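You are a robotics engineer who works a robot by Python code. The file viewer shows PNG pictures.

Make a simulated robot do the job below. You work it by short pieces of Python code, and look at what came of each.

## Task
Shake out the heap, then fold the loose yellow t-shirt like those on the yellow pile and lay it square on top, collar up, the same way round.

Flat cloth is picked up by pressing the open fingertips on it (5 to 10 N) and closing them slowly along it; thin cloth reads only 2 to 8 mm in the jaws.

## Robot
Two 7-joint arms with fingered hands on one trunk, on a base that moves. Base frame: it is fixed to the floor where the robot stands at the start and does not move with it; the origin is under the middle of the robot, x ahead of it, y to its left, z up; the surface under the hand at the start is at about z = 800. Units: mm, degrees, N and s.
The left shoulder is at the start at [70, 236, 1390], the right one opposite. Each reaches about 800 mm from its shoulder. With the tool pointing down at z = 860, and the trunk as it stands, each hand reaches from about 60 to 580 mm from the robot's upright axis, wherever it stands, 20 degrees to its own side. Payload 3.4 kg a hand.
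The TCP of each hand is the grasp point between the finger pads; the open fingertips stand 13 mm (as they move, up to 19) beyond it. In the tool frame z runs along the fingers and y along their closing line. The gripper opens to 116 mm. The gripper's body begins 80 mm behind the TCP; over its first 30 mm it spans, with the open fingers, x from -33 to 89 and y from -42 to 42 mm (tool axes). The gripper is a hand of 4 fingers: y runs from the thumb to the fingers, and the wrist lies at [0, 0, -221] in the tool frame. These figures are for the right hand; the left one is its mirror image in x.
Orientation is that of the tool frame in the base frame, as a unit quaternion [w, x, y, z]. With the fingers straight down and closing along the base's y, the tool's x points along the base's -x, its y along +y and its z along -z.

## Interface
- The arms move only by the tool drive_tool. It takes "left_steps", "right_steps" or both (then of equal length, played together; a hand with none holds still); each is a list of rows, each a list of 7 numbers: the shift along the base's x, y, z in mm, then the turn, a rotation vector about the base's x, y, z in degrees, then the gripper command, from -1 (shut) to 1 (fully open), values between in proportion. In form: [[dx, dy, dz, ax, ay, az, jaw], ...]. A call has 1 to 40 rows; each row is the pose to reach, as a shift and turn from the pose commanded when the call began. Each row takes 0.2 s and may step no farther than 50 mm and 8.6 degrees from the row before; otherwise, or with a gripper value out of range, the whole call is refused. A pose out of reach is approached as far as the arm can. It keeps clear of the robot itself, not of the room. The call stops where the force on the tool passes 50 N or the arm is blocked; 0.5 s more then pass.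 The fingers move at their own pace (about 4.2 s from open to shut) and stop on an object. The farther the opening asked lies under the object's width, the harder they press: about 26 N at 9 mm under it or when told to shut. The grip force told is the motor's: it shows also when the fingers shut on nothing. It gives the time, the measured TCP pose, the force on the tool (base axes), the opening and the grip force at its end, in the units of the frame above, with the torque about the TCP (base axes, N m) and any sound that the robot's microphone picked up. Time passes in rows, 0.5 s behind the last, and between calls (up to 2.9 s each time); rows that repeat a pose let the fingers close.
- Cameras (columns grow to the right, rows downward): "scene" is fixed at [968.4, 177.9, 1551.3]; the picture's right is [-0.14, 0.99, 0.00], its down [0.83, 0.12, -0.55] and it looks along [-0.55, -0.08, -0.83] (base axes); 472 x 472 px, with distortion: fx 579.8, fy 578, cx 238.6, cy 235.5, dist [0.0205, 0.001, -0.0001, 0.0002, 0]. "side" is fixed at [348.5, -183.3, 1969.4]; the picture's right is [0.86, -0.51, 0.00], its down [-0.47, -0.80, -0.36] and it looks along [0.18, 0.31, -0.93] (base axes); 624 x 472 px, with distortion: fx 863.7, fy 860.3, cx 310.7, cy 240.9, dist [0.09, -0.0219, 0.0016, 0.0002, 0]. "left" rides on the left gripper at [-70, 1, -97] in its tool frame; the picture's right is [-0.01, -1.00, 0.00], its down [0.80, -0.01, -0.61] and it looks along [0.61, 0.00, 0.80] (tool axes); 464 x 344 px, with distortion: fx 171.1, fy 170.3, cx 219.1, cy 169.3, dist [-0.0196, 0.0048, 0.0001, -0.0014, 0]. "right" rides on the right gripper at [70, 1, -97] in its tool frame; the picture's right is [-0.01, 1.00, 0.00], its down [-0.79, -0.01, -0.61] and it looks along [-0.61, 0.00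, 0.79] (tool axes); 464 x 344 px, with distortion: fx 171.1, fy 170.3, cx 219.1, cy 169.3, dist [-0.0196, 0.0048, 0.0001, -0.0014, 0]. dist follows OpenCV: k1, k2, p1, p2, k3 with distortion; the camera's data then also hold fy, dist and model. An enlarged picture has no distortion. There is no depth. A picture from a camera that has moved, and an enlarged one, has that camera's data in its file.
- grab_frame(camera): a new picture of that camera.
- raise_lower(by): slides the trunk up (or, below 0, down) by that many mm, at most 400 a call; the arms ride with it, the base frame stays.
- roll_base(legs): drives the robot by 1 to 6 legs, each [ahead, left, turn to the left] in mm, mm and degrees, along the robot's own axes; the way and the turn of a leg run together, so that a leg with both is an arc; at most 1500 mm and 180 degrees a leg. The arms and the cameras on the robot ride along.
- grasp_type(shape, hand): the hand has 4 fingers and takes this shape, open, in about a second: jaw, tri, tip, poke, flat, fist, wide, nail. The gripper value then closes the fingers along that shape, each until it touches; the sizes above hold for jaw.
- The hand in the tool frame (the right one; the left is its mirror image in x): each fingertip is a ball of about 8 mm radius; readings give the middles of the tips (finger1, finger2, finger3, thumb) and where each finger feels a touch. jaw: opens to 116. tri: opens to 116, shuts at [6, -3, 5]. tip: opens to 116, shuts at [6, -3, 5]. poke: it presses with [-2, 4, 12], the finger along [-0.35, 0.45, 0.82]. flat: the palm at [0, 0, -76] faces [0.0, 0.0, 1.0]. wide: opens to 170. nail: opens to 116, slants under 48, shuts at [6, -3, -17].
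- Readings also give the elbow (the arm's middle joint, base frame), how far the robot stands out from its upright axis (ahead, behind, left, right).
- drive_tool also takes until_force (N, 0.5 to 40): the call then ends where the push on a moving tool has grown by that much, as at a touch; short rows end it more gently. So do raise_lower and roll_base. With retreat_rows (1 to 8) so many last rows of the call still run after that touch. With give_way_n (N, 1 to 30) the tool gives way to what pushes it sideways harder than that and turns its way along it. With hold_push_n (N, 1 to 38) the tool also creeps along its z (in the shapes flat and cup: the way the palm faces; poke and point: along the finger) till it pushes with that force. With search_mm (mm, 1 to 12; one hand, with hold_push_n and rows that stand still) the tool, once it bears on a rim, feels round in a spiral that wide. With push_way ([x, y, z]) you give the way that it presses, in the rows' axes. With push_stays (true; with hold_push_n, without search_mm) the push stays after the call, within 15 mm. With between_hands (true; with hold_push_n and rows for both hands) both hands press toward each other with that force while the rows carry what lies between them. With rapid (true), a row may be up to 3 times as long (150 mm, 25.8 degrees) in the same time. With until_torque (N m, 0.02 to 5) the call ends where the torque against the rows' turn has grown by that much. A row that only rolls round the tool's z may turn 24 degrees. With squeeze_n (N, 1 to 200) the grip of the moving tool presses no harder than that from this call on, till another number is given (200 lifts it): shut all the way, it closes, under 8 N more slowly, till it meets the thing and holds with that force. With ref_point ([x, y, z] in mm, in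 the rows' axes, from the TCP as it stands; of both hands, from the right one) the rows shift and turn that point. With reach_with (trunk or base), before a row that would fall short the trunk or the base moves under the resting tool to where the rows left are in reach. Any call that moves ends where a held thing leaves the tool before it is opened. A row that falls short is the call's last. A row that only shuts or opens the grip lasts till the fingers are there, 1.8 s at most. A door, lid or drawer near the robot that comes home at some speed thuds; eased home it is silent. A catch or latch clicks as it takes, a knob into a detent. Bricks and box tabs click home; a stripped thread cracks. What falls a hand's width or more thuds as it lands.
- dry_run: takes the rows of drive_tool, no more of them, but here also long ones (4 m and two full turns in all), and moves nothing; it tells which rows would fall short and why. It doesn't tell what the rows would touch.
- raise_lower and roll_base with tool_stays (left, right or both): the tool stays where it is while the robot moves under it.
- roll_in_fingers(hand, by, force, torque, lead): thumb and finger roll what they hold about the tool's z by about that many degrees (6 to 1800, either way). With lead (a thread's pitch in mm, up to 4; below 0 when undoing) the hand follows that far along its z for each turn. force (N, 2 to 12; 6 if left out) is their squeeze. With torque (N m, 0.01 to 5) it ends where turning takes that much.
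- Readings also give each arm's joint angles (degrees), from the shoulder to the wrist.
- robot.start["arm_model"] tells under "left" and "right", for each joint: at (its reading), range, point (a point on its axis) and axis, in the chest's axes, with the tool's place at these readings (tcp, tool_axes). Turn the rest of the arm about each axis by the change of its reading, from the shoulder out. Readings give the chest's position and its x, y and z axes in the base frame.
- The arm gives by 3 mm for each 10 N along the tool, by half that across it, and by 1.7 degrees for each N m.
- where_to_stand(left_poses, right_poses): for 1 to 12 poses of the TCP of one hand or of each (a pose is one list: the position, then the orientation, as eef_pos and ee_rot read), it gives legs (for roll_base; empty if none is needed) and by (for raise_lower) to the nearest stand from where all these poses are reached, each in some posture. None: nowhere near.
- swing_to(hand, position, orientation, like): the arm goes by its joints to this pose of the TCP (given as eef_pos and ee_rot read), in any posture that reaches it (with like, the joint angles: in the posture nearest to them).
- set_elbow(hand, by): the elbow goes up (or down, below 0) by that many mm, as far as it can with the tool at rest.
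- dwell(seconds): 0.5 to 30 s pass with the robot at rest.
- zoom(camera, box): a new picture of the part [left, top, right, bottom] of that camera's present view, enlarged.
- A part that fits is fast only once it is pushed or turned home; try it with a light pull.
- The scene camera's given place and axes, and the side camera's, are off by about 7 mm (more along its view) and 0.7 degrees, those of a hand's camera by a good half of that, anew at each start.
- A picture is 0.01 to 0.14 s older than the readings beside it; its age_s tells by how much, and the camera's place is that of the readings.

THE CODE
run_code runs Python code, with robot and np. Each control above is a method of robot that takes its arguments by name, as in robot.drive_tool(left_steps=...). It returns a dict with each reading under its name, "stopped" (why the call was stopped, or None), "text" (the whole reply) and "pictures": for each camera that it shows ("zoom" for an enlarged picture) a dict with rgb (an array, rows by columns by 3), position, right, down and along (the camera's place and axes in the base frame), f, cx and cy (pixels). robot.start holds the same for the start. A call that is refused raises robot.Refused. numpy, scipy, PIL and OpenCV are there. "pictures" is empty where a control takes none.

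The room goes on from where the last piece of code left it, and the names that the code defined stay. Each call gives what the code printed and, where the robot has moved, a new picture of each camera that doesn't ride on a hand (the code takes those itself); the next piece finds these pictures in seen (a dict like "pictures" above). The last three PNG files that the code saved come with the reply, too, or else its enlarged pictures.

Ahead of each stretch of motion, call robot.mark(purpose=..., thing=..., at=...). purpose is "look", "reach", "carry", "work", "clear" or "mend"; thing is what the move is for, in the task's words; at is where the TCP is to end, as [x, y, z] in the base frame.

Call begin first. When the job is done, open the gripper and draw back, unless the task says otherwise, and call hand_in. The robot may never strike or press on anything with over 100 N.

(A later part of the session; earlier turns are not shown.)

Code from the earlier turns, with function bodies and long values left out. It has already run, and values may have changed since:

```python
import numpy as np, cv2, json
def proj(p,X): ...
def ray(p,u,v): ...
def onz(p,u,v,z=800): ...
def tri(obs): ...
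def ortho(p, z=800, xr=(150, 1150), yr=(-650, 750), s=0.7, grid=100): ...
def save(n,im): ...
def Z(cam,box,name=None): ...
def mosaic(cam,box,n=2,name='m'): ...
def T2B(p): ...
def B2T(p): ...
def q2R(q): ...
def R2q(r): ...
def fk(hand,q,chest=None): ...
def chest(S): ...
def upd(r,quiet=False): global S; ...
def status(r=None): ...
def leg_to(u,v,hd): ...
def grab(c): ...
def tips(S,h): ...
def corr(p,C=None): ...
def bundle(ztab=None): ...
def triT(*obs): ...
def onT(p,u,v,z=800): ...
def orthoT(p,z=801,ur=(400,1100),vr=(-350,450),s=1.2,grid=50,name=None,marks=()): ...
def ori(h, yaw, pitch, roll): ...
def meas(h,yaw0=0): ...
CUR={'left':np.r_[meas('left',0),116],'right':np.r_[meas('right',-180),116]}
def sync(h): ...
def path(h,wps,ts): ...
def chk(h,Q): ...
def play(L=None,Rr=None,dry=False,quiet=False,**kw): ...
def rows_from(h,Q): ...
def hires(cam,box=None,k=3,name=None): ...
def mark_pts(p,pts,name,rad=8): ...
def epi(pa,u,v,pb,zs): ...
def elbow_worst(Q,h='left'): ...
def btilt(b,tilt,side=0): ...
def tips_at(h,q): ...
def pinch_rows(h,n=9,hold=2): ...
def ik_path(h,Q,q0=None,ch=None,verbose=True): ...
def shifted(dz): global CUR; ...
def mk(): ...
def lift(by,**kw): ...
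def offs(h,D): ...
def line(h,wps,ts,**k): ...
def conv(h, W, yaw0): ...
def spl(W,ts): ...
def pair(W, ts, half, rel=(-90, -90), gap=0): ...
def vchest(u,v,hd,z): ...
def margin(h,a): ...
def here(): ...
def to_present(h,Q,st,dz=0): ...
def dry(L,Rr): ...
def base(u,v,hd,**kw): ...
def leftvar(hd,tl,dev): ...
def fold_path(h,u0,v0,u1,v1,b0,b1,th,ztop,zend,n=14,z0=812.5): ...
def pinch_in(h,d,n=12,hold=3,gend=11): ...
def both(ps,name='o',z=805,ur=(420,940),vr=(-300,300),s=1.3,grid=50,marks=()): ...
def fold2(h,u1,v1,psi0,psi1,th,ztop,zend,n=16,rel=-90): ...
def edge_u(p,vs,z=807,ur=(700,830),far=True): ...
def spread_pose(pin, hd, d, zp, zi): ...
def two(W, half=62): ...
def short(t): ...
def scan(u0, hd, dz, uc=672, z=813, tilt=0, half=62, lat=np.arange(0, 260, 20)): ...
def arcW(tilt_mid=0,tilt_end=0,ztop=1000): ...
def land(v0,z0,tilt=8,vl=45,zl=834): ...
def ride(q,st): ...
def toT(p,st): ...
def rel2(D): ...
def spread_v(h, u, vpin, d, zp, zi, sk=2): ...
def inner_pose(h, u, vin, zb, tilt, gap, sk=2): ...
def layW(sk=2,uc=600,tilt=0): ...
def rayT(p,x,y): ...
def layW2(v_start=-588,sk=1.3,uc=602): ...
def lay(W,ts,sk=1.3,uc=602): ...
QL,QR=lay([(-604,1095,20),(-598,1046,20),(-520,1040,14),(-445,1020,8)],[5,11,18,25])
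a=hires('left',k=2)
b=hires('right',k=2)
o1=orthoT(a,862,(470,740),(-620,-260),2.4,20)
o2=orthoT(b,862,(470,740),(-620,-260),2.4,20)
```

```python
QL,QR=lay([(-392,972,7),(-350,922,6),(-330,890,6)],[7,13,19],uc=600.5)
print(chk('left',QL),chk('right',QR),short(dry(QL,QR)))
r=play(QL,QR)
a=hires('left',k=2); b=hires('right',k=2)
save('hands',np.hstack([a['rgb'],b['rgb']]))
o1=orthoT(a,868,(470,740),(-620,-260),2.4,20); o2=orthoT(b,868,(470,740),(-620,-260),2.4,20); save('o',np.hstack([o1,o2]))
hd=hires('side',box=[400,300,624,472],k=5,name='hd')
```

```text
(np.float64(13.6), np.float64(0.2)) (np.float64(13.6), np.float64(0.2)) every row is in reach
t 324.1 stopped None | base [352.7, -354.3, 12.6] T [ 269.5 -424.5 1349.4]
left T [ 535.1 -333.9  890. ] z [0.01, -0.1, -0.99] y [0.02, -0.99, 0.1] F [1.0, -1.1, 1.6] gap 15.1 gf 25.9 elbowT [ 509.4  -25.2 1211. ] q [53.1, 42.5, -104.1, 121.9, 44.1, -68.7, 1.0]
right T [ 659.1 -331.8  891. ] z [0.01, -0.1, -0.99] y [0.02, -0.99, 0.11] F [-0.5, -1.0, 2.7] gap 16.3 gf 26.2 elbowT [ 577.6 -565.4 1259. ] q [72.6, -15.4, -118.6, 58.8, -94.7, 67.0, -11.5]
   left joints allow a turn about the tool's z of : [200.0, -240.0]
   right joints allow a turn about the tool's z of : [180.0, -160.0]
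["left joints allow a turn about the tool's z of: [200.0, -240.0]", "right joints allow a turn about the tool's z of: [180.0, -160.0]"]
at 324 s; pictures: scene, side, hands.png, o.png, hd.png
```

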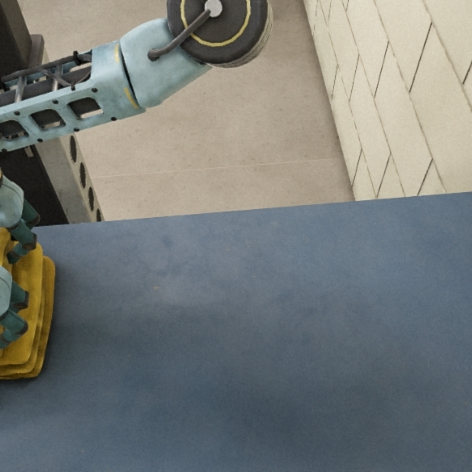

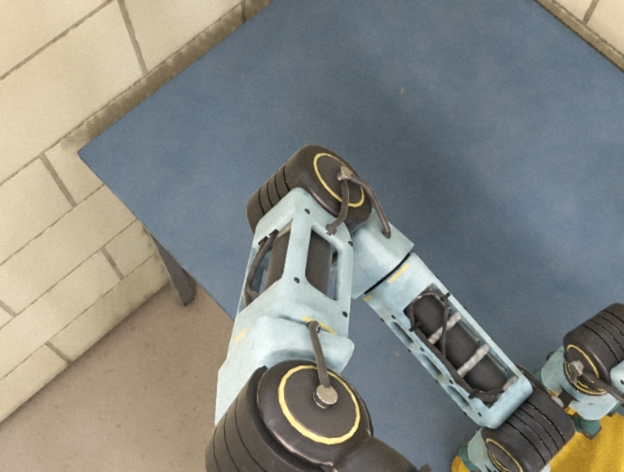

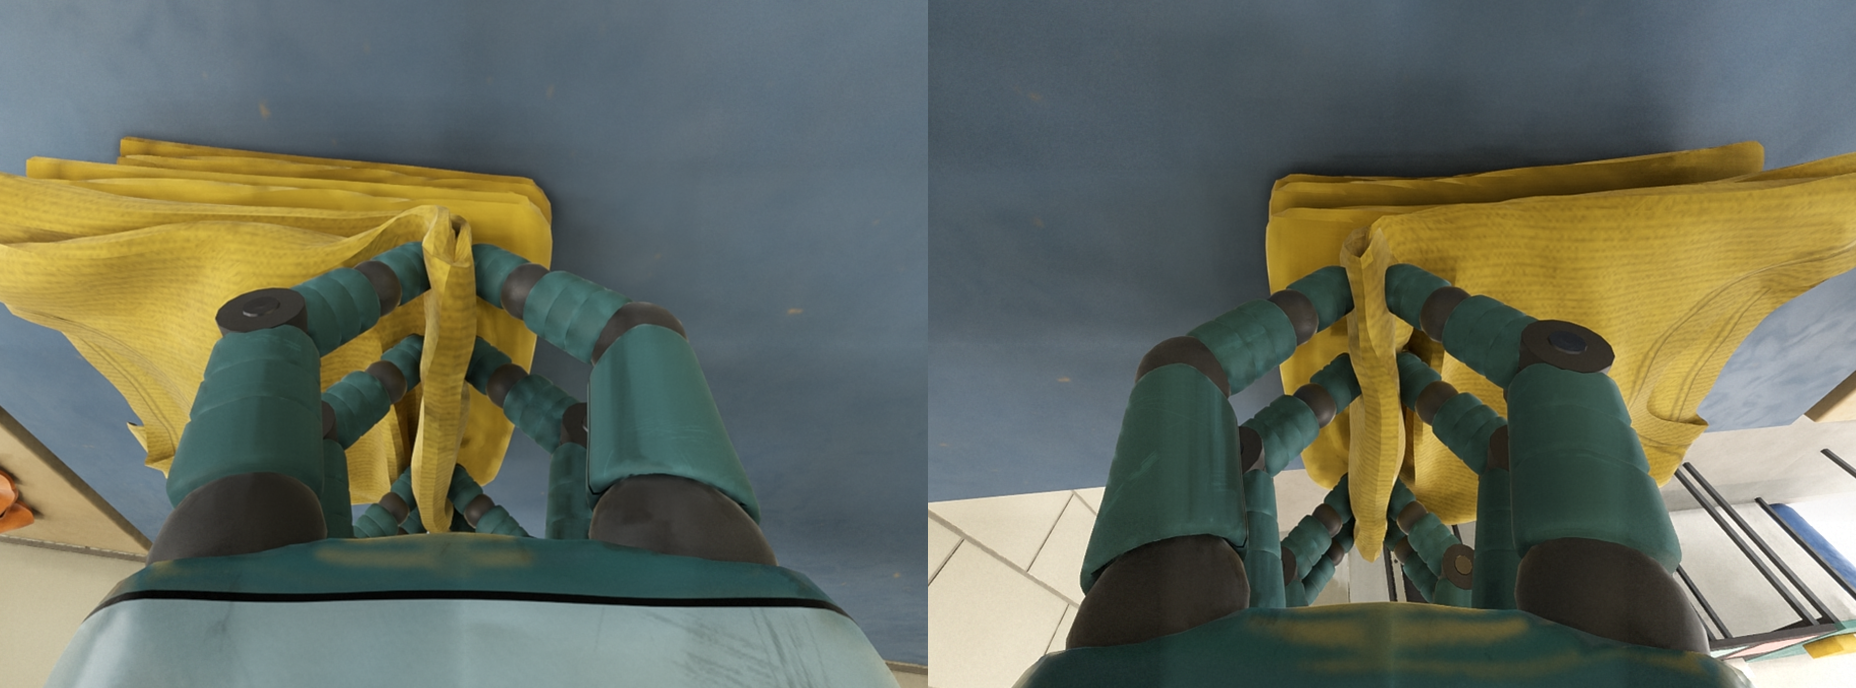

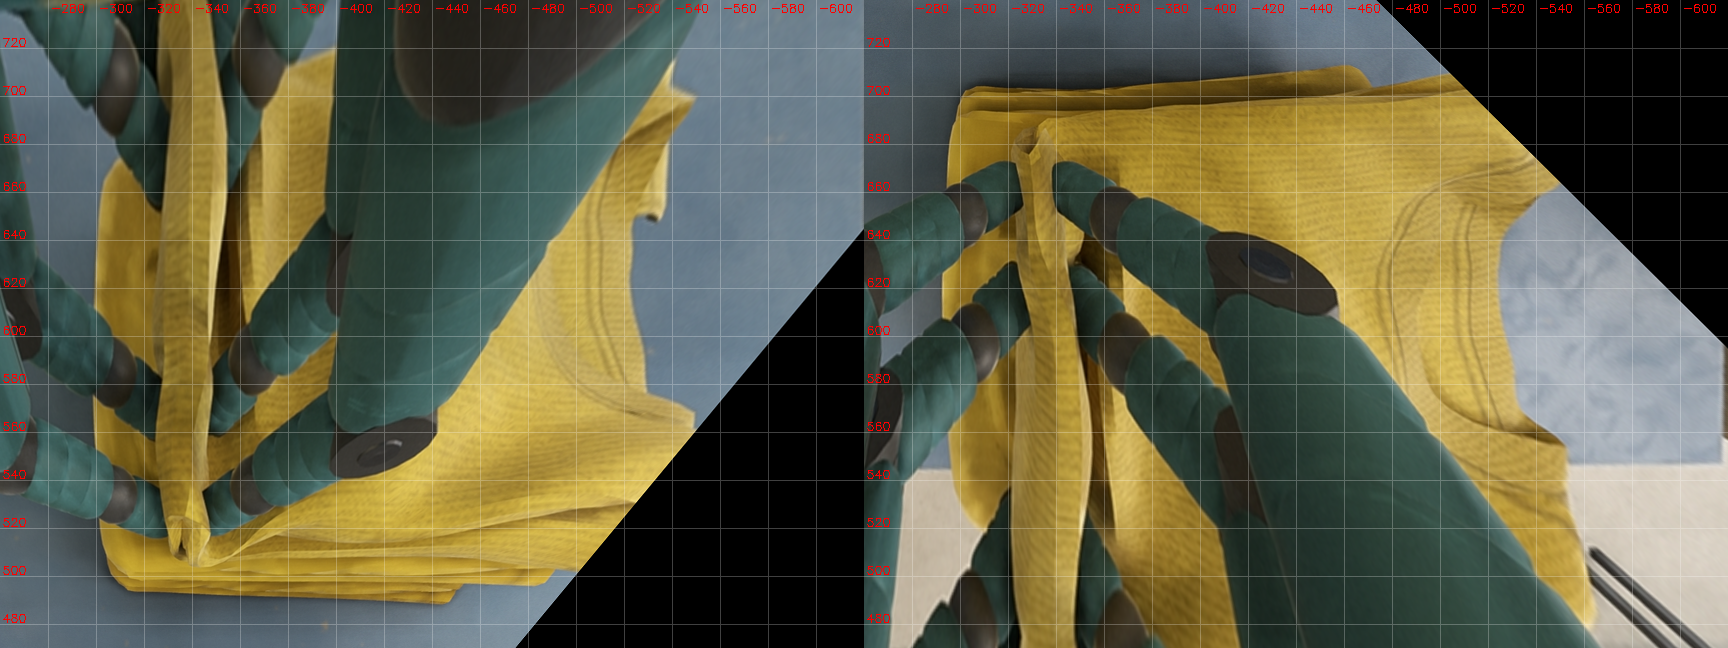

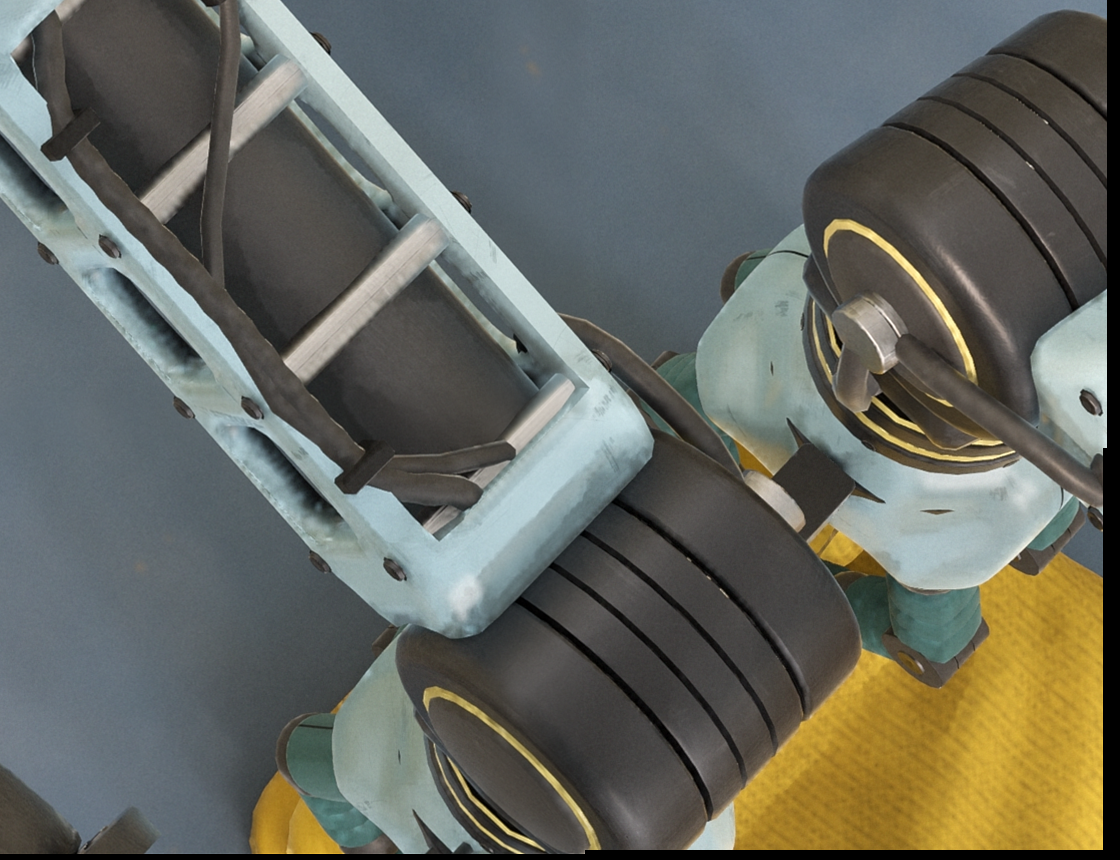

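```python
print(CUR)
def rel3(D,t0):
    out=[]
    for h,rb in(('left',-90),('right',90)):
        c=CUR[h]; out.append(conv(h,[[c[0]+d[0],c[1]+d[1],c[2]+d[2],-88.7,d[3],rb,d[4]] for d in D],c[3]))
    return out
D=spl([[0,0,0,6,15],[1,5,-2,6,15],[1,14,-1,3,32],[1,40,5,-7,48],[1,46,45,-10,50]],[3,7,13,20]); D[:3,4]=0
QL,QR=rel3(D,6); print(chk('left',QL),chk('right',QR),short(dry(QL,QR)))
for i in [2,6,9,12,15,19]: print(np.round(tips_at('left',QL[i])[[0,2]]).tolist())
```

```text
{'left': array([ 536.5, -331.4,  890. , -178.7,    0.1,   -6. ,    0. ]), 'right': array([ 661. , -328.6,  890. ,    1.3,    0.1,   -6. ,    0. ])}
(np.float64(8.2), np.float64(2.1)) (np.float64(8.2), np.float64(2.1)) every row is in reach
[[557.0, -334.0, 885.0], [518.0, -319.0, 883.0]]
[[557.0, -341.0, 886.0], [518.0, -294.0, 884.0]]
[[557.0, -332.0, 886.0], [518.0, -275.0, 888.0]]
[[557.0, -322.0, 887.0], [518.0, -260.0, 895.0]]
[[557.0, -319.0, 903.0], [518.0, -255.0, 913.0]]
[[557.0, -317.0, 925.0], [518.0, -253.0, 937.0]]
at 324 s; pictures: scene, side
```

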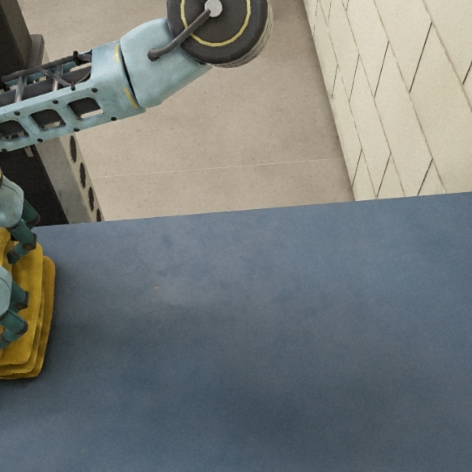

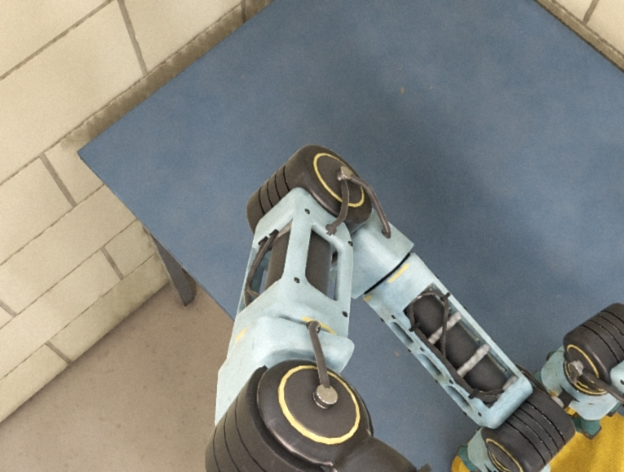

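```python
D=spl([[0,0,0,6,15],[1,5,0,6,15],[1,14,1,3,32],[1,42,7,-7,48],[1,48,48,-10,50]],[3,7,13,20]); D[:3,4]=0
QL,QR=rel3(D,6)
robot.mark(purpose='clear',thing='folded yellow t-shirt on the pile',at=T2B(QL[-1,:3]).tolist())
r=play(QL,QR)
a=hires('left',k=2); b=hires('right',k=2)
save('hands',np.hstack([a['rgb'],b['rgb']]))
o1=orthoT(a,872,(470,740),(-620,-260),2.4,20); o2=orthoT(b,872,(470,740),(-620,-260),2.4,20); save('o',np.hstack([o1,o2]))
z1=hires('scene',box=[0,200,110,400],k=5,name='z1')
```

```text
t 329.2 stopped None | base [352.7, -354.2, 12.6] T [ 270.2 -424.3 1349.3]
left T [ 535.6 -286.6  937.6] z [-0.01, 0.17, -0.98] y [0.02, -0.98, -0.17] F [0.1, 0.4, -1.4] gap 48.5 gf 0.0 elbowT [ 527.7  -30.5 1231. ] q [60.0, 41.1, -103.8, 127.5, 51.7, -89.2, 4.3]
right T [ 660.7 -283.7  938.1] z [-0.0, 0.17, -0.99] y [0.02, -0.99, -0.17] F [-0.1, -0.1, -0.3] gap 48.6 gf 0.1 elbowT [ 593.2 -595.7 1278. ] q [76.7, -8.5, -111.7, 70.3, -95.1, 57.5, -9.4]
   left joints allow a turn about the tool's z of : [200.0, -210.0]
   right joints allow a turn about the tool's z of : [180.0, -160.0]
["left joints allow a turn about the tool's z of: [200.0, -210.0]", "right joints allow a turn about the tool's z of: [180.0, -160.0]"]
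at 329 s; pictures: scene, side, hands.png, o.png, z1.png
```

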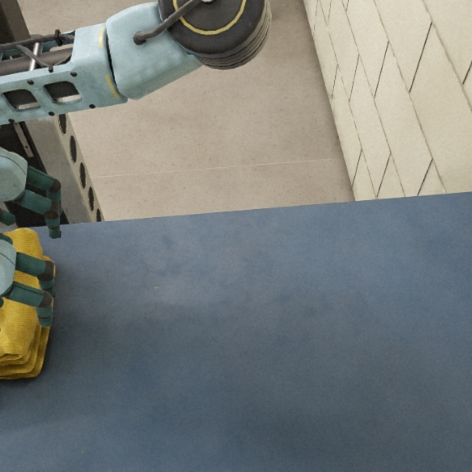

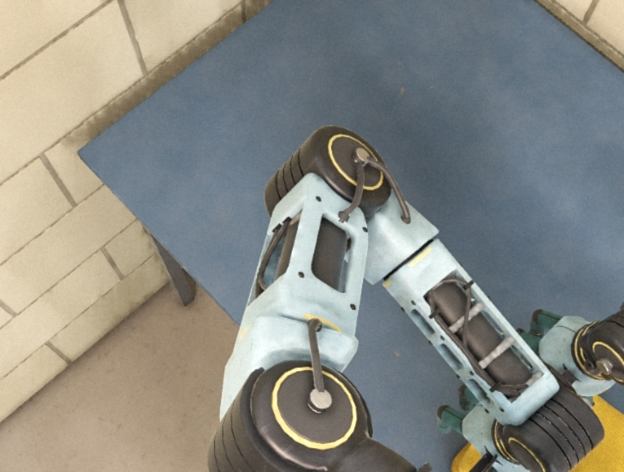

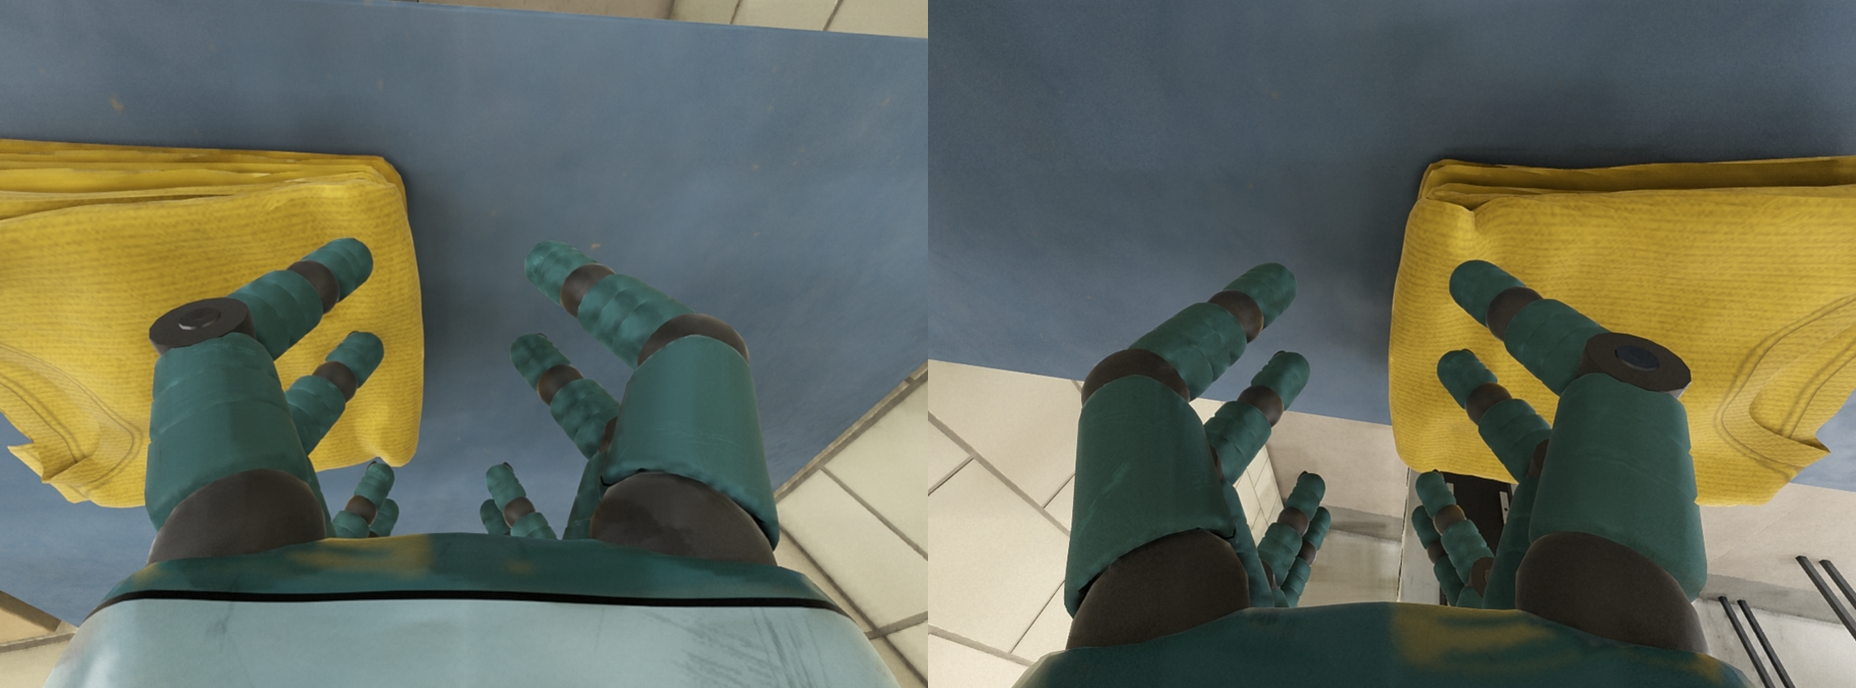

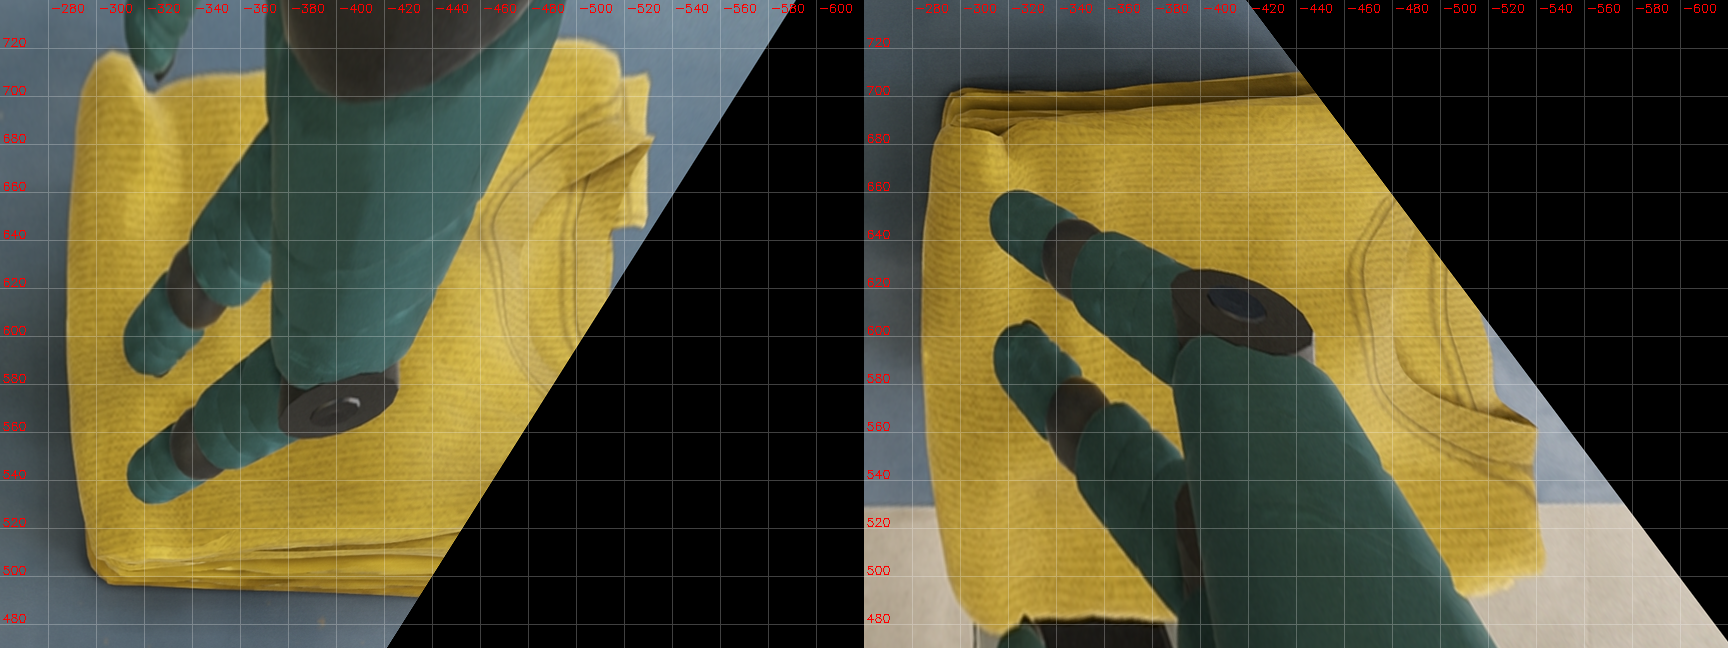

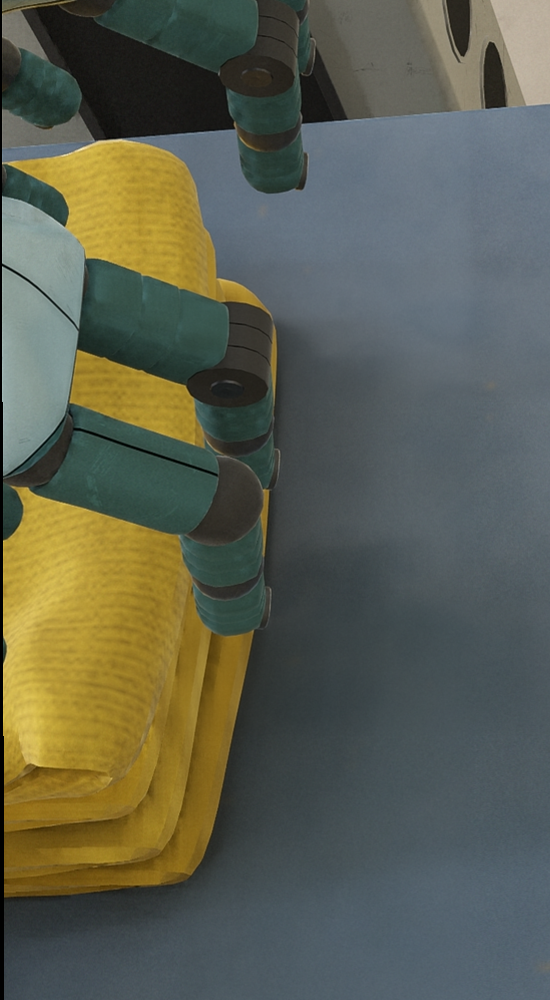

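```python
QL=path('left',[[520,-230,1040,-178,0,-5,52]],[14]); QR=path('right',[[690,-470,1060,1,0,5,52]],[14])
print(chk('left',QL),chk('right',QR),short(dry(QL,QR)))
robot.mark(purpose='clear',thing='folded yellow t-shirt on the pile',at=T2B(QR[-1,:3]).tolist())
r=play(QL,QR)
a=hires('left',k=3); b=hires('right',k=3)
save('hands',np.hstack([a['rgb'][:700,:900],b['rgb'][:700,200:1100]]))
o1=orthoT(a,875,(470,740),(-600,-260),2.6,20); o2=orthoT(b,875,(470,740),(-600,-260),2.6,20); save('o',np.hstack([o1,o2]))
hd=hires('side',box=[400,300,624,472],k=5,name='hd')
```

```text
(np.float64(12.4), np.float64(1.6)) (np.float64(24.2), np.float64(0.5)) left hand would fall short: row 9, 10, 11, 12, 13, 14 (row 9: joint 4 at its end (1 is at the shoulder); short by 8.0 mm and 1.0 degrees; the last pose is in reach with the trunk moved by -250.0 mm)
t 331.5 stopped None | base [352.7, -354.3, 12.7] T [ 270.1 -425.  1349.3]
left T [ 526.1 -253.2 1002.6] z [-0.0, 0.01, -1.0] y [0.03, -1.0, -0.01] F [0.2, 0.1, -0.3] gap 50.2 gf 0.0 elbowT [ 473.    39.6 1280. ] q [64.6, 62.3, -98.2, 144.2, 57.7, -82.9, -3.4]
right T [ 680.  -418.4 1024.6] z [0.0, 0.12, -0.99] y [0.02, -0.99, -0.12] F [-0.6, 0.7, -0.9] gap 51.3 gf 0.1 elbowT [ 604.3 -725.5 1344. ] q [90.9, 18.9, -109.2, 100.0, -91.8, 64.3, -10.3]
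   left hand out of reach, approached as far as the arm can : row 9 (row 9: joint 4 at its end (1 is at the shoulder); short by 8.0 mm and 1.0 degrees)
   left joints allow a turn about the tool's z of : [180.0, -180.0]
   right joints allow a turn about the tool's z of : [180.0, -160.0]
['left hand out of reach, approached as far as the arm can: row 9 (row 9: joint 4 at its end (1 is at the shoulder); short by 8.0 mm and 1.0 degrees)', "left joints allow a turn about the tool's z of: [180.0, -180.0]", "right joints allow a turn about the tool's z of: [180.0, -160.0]"]
at 331 s; pictures: scene, side, hands.png, o.png, hd.png
```

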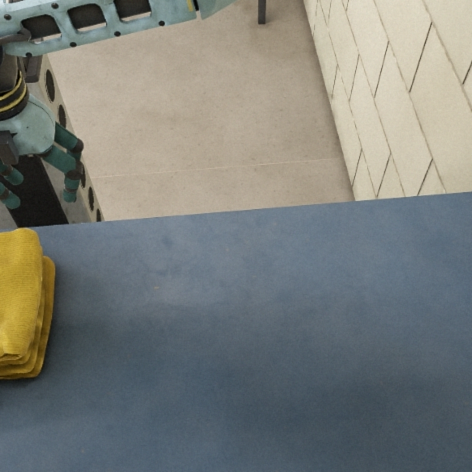

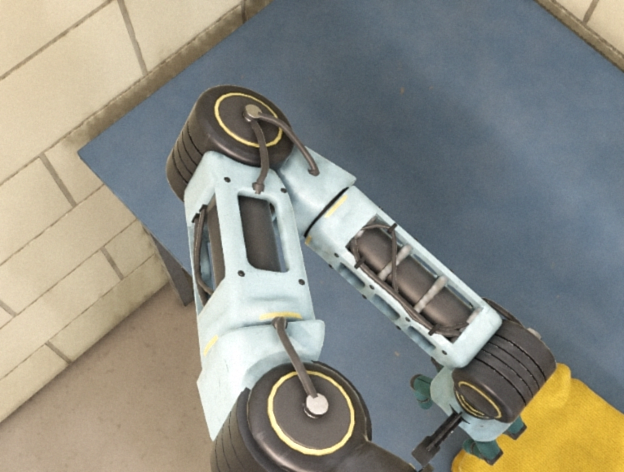

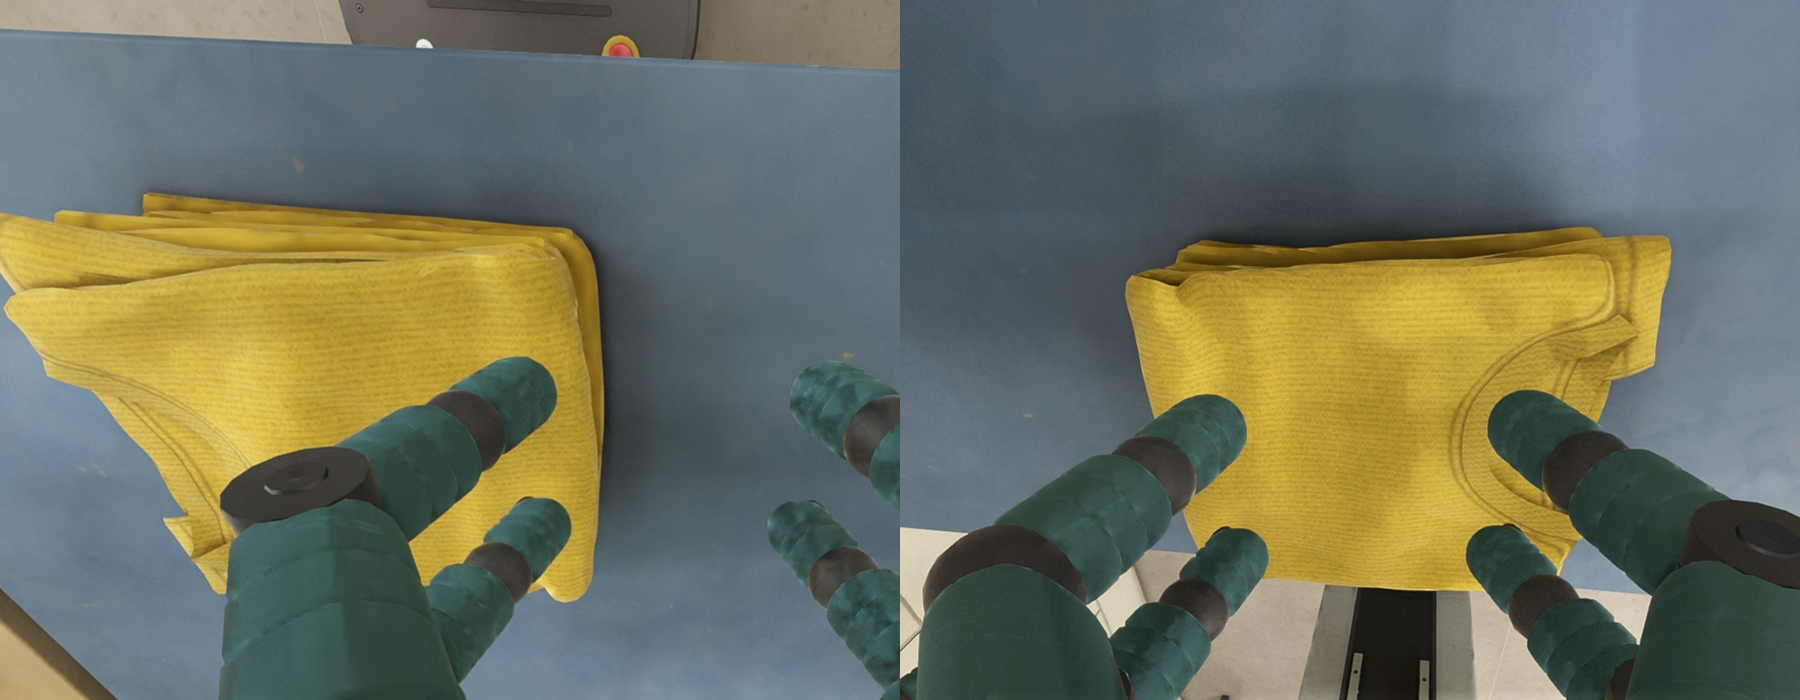

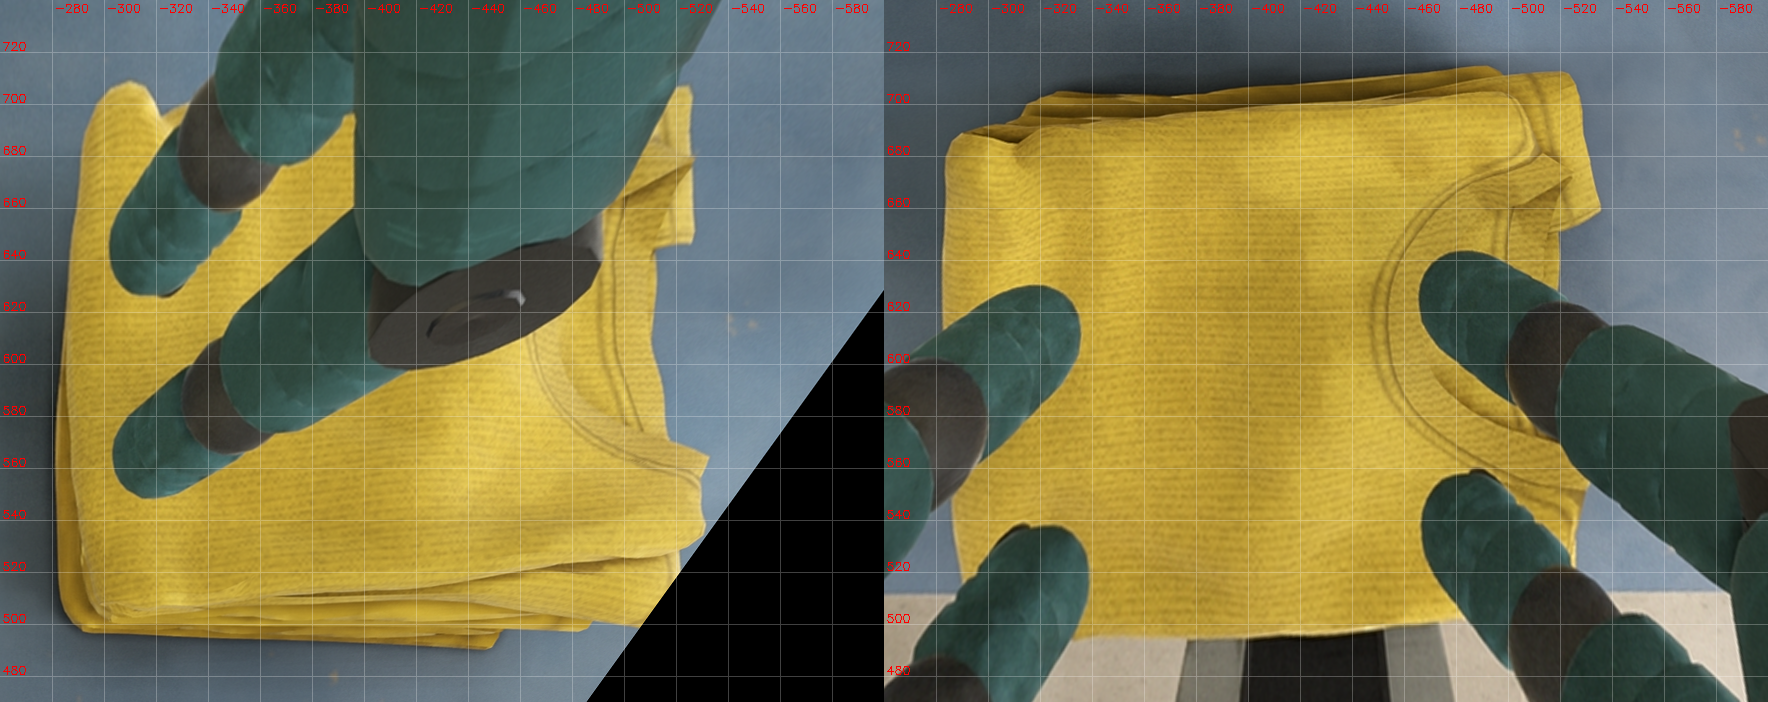

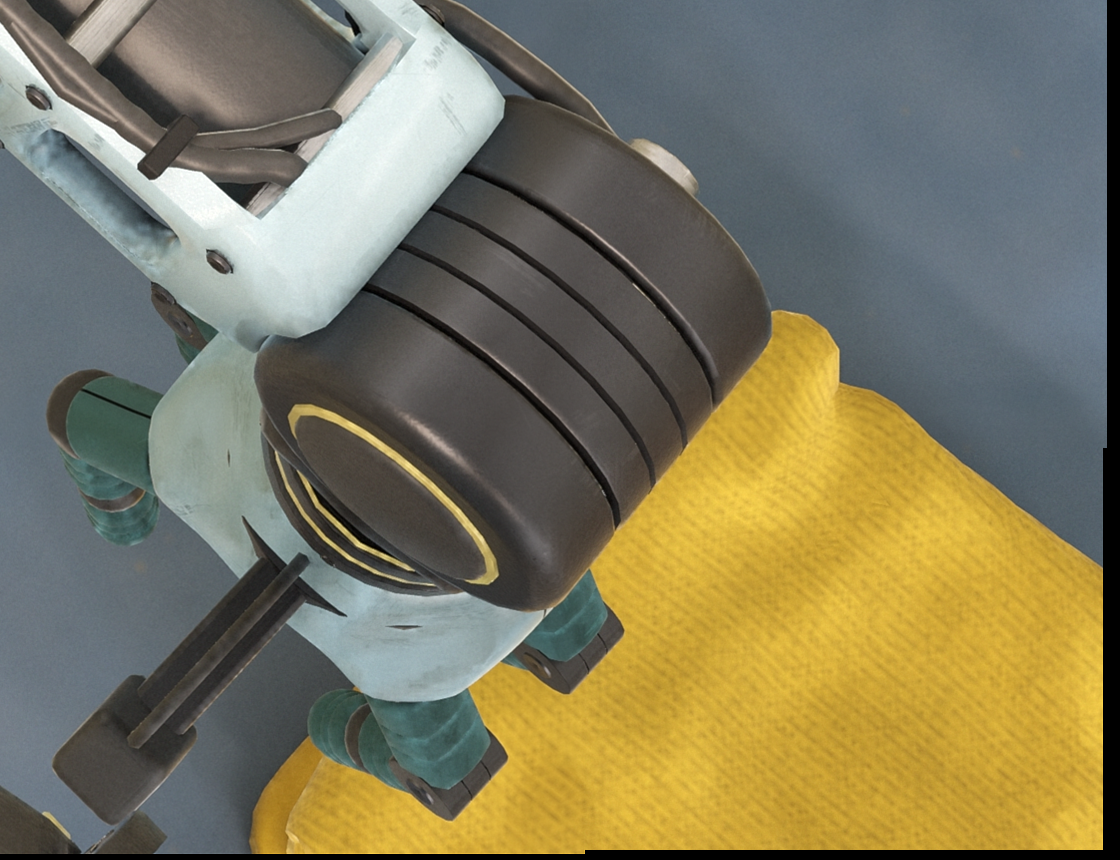

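```python
print('far collar tip',triT((a,193,556),(b,936,337)))
print('far hem flap corner',triT((a,165,520),(b,955,366)))
print('far hem corner',triT((a,213,592),(b,968,238)))
print('fold far corner',triT((a,567,601),(b,437,276)), triT((hd,838,350),(b,478,288)),triT((a,567,601),(hd,800,313)))
print('near shoulder',triT((a,8,300),(b,860,572)))
za=hires('left',box=[0,50,130,210],k=6); zb=hires('right',box=[230,60,340,210],k=6)
save('ab',np.hstack([za['rgb'][:900],zb['rgb'][:900]]))
z1=hires('scene',box=[0,210,90,400],k=5,name='z1')
o1=orthoT(a,885,(470,740),(-600,-260),2.6,20); o2=orthoT(b,885,(470,740),(-600,-260),2.6,20); save('o',np.hstack([o1,o2]))
```

```text
far collar tip (array([ 672.9, -522.1,  877.4]), array([0.9, 0.9]))
far hem flap corner (array([ 656.3, -539.2,  865.3]), array([1.7, 1.7]))
far hem corner (array([ 709.6, -527.3,  871.7]), array([3., 3.]))
fold far corner (array([ 691.7, -303.2,  891.1]), array([2.2, 2.2])) (array([ 690.5, -313.3,  888.3]), array([5.1, 5.1])) (array([ 692.5, -300.9,  889.8]), array([4.4, 4.4]))
near shoulder (array([ 529.8, -523.3,  878.9]), array([1.3, 1.3]))
at 331 s; pictures: ab.png, z1.png, o.png
```

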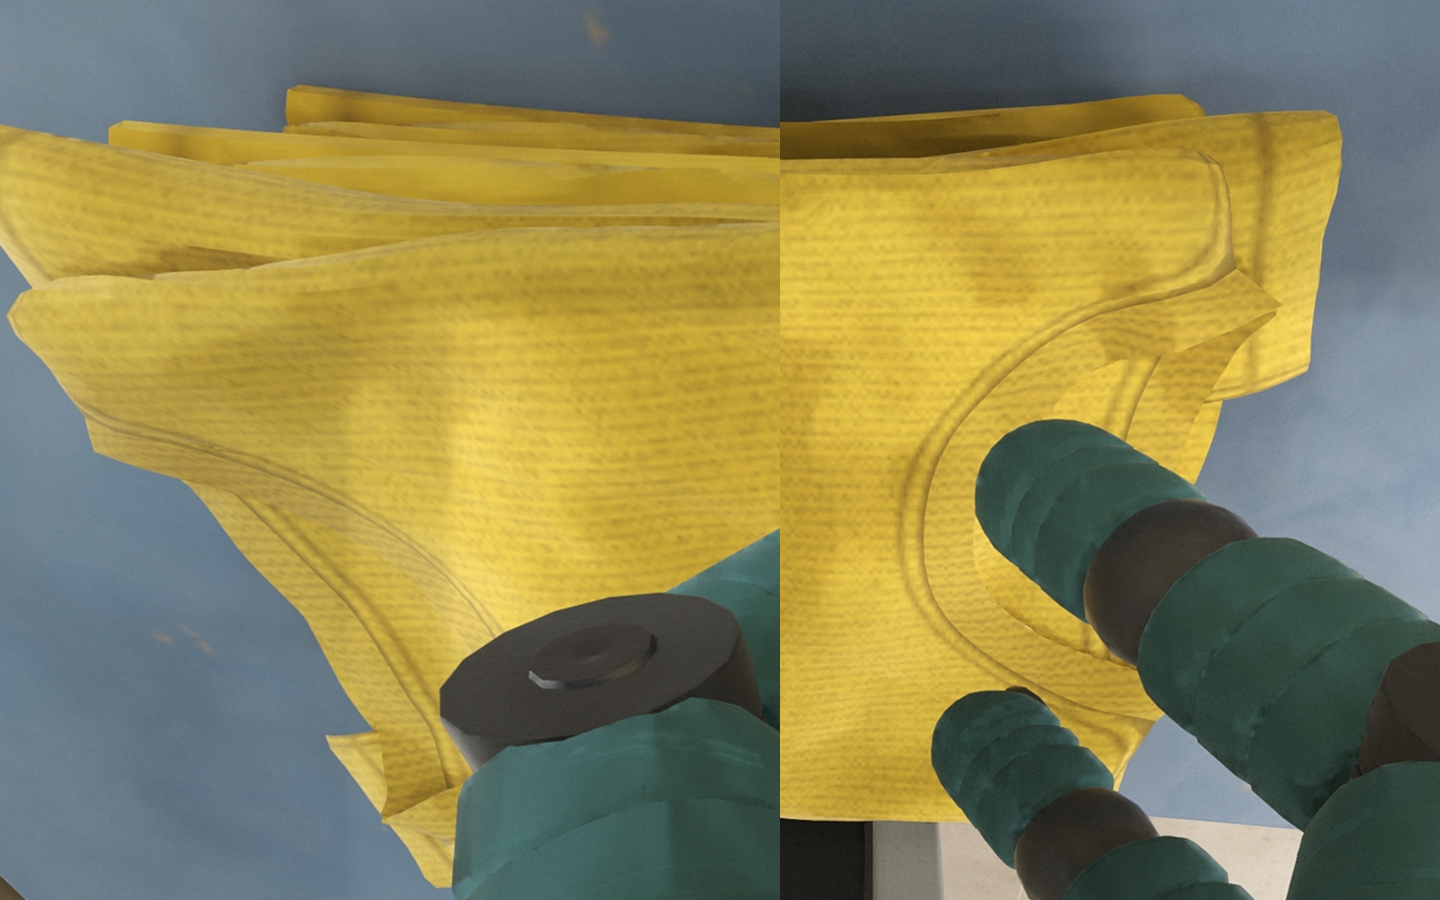

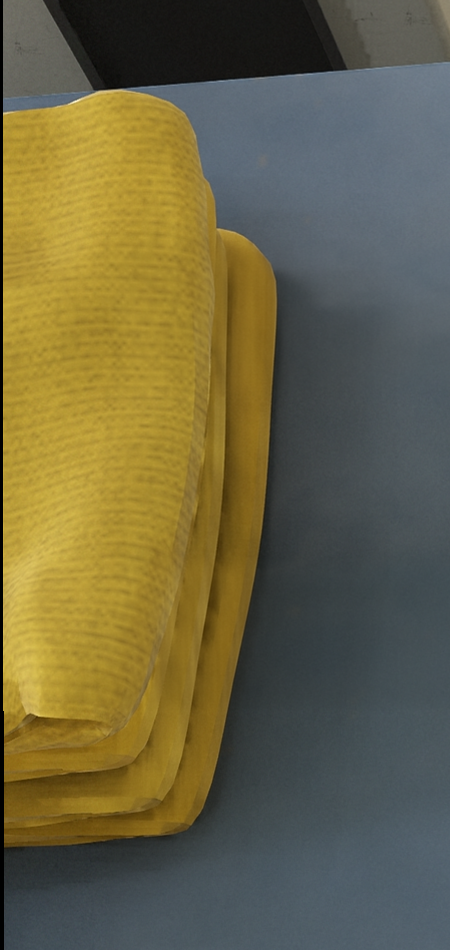

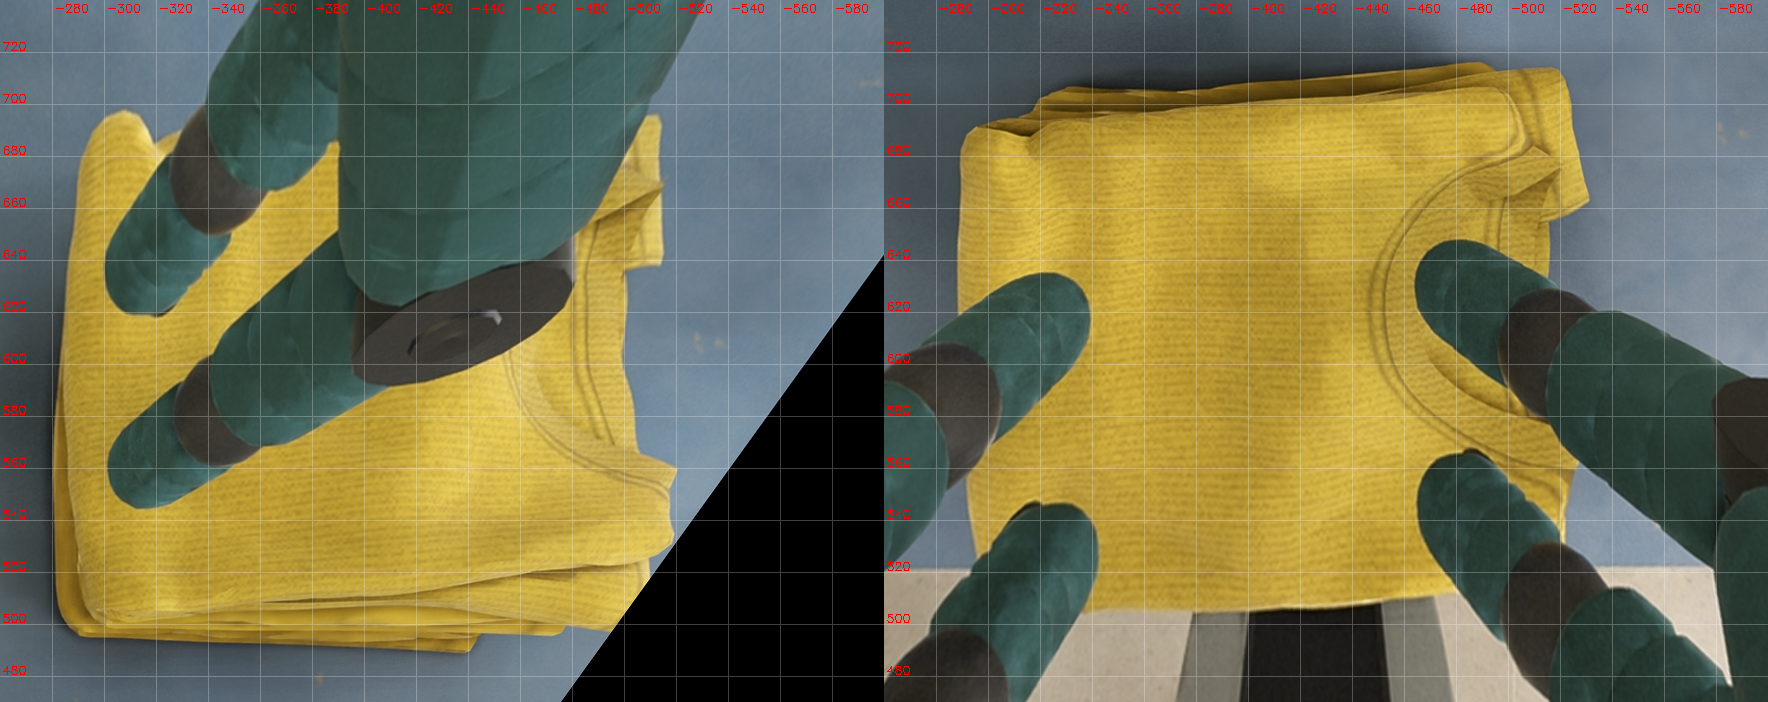

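```python
QL=path('left',[[510,-60,960,-170,0,0,116]],[15]); QR=path('right',[[540,-660,1020,-20,0,0,116]],[15])
t=short(dry(QL,QR)); print(chk('left',QL),chk('right',QR),t)
if t.startswith('every row'):
    robot.mark(purpose='clear',thing='folded yellow t-shirt on the pile',at=T2B(QR[-1,:3]).tolist())
    r=play(QL,QR)
    a=hires('left',k=2); b=hires('right',k=2)
    save('hands',np.hstack([a['rgb'],b['rgb']]))
    hd=hires('side',box=[400,300,624,472],k=5,name='hd')
```

```text
(np.float64(19.8), np.float64(0.8)) (np.float64(27.9), np.float64(2.2)) left hand would fall short: row 3, 4, 5, 6, 7 (row 3: joint 4 at its end (1 is at the shoulder); short by 11.0 mm and 0.0 degrees; another posture of the arm reaches the last pose) | right hand would fall short: row 15 (row 15: joint 4 at its end (1 is at the shoulder); short by 5.0 mm and 0.0 degrees; the last pose is in reach with the trunk moved by 50.0 mm)
at 331 s; pictures: scene, side
```

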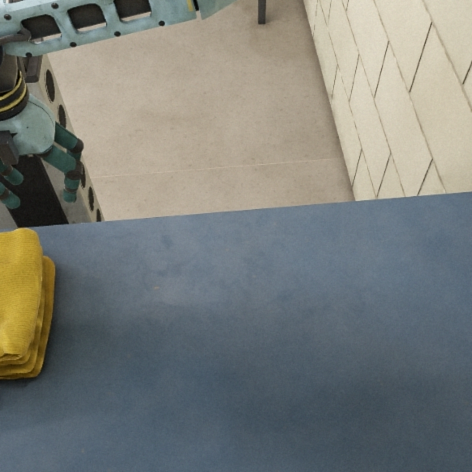

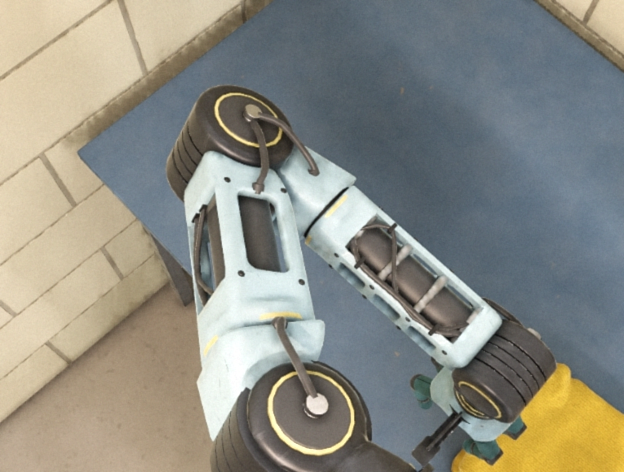

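```python
QL=path('left',[[600,-90,1010,-175,0,0,116]],[15]); QR=path('right',[[620,-660,1040,-10,0,0,116]],[15])
t=short(dry(QL,QR)); print(chk('left',QL),chk('right',QR),t)
if t.startswith('every row'):
    robot.mark(purpose='clear',thing='folded yellow t-shirt on the pile',at=T2B(QR[-1,:3]).tolist())
    r=play(QL,QR)
    a=hires('left',k=2); b=hires('right',k=2)
    save('hands',np.hstack([a['rgb'],b['rgb']]))
    hd=hires('side',box=[400,300,624,472],k=5,name='hd')
    o1=orthoT(b,877,(470,740),(-600,-260),2.6,20,name='o')
```

```text
(np.float64(17.9), np.float64(0.3)) (np.float64(24.9), np.float64(1.3)) every row is in reach
t 335.2 stopped None | base [352.7, -354.2, 12.6] T [ 269.2 -425.3 1348.1]
left T [ 600.   -90.1 1010.6] z [-0.0, -0.0, -1.0] y [0.09, -1.0, 0.0] F [-0.1, -0.1, 0.0] gap 115.9 gf 0.1 elbowT [ 368.2   83.3 1335.1] q [67.6, 88.9, -91.5, 128.8, 74.3, -71.7, -42.5]
right T [ 620.5 -660.4 1039.8] z [-0.0, -0.0, -1.0] y [-0.18, -0.98, 0.0] F [0.1, -0.1, 0.6] gap 114.9 gf 0.1 elbowT [ 466.5 -904.1 1362.9] q [103.2, 66.8, -122.3, 130.4, -99.3, 71.6, -16.1]
   left joints allow a turn about the tool's z of : [130.0, -210.0]
   right joints allow a turn about the tool's z of : [190.0, -150.0]
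["left joints allow a turn about the tool's z of: [130.0, -210.0]", "right joints allow a turn about the tool's z of: [190.0, -150.0]"]
at 335 s; pictures: scene, side, hands.png, hd.png, o.png
```

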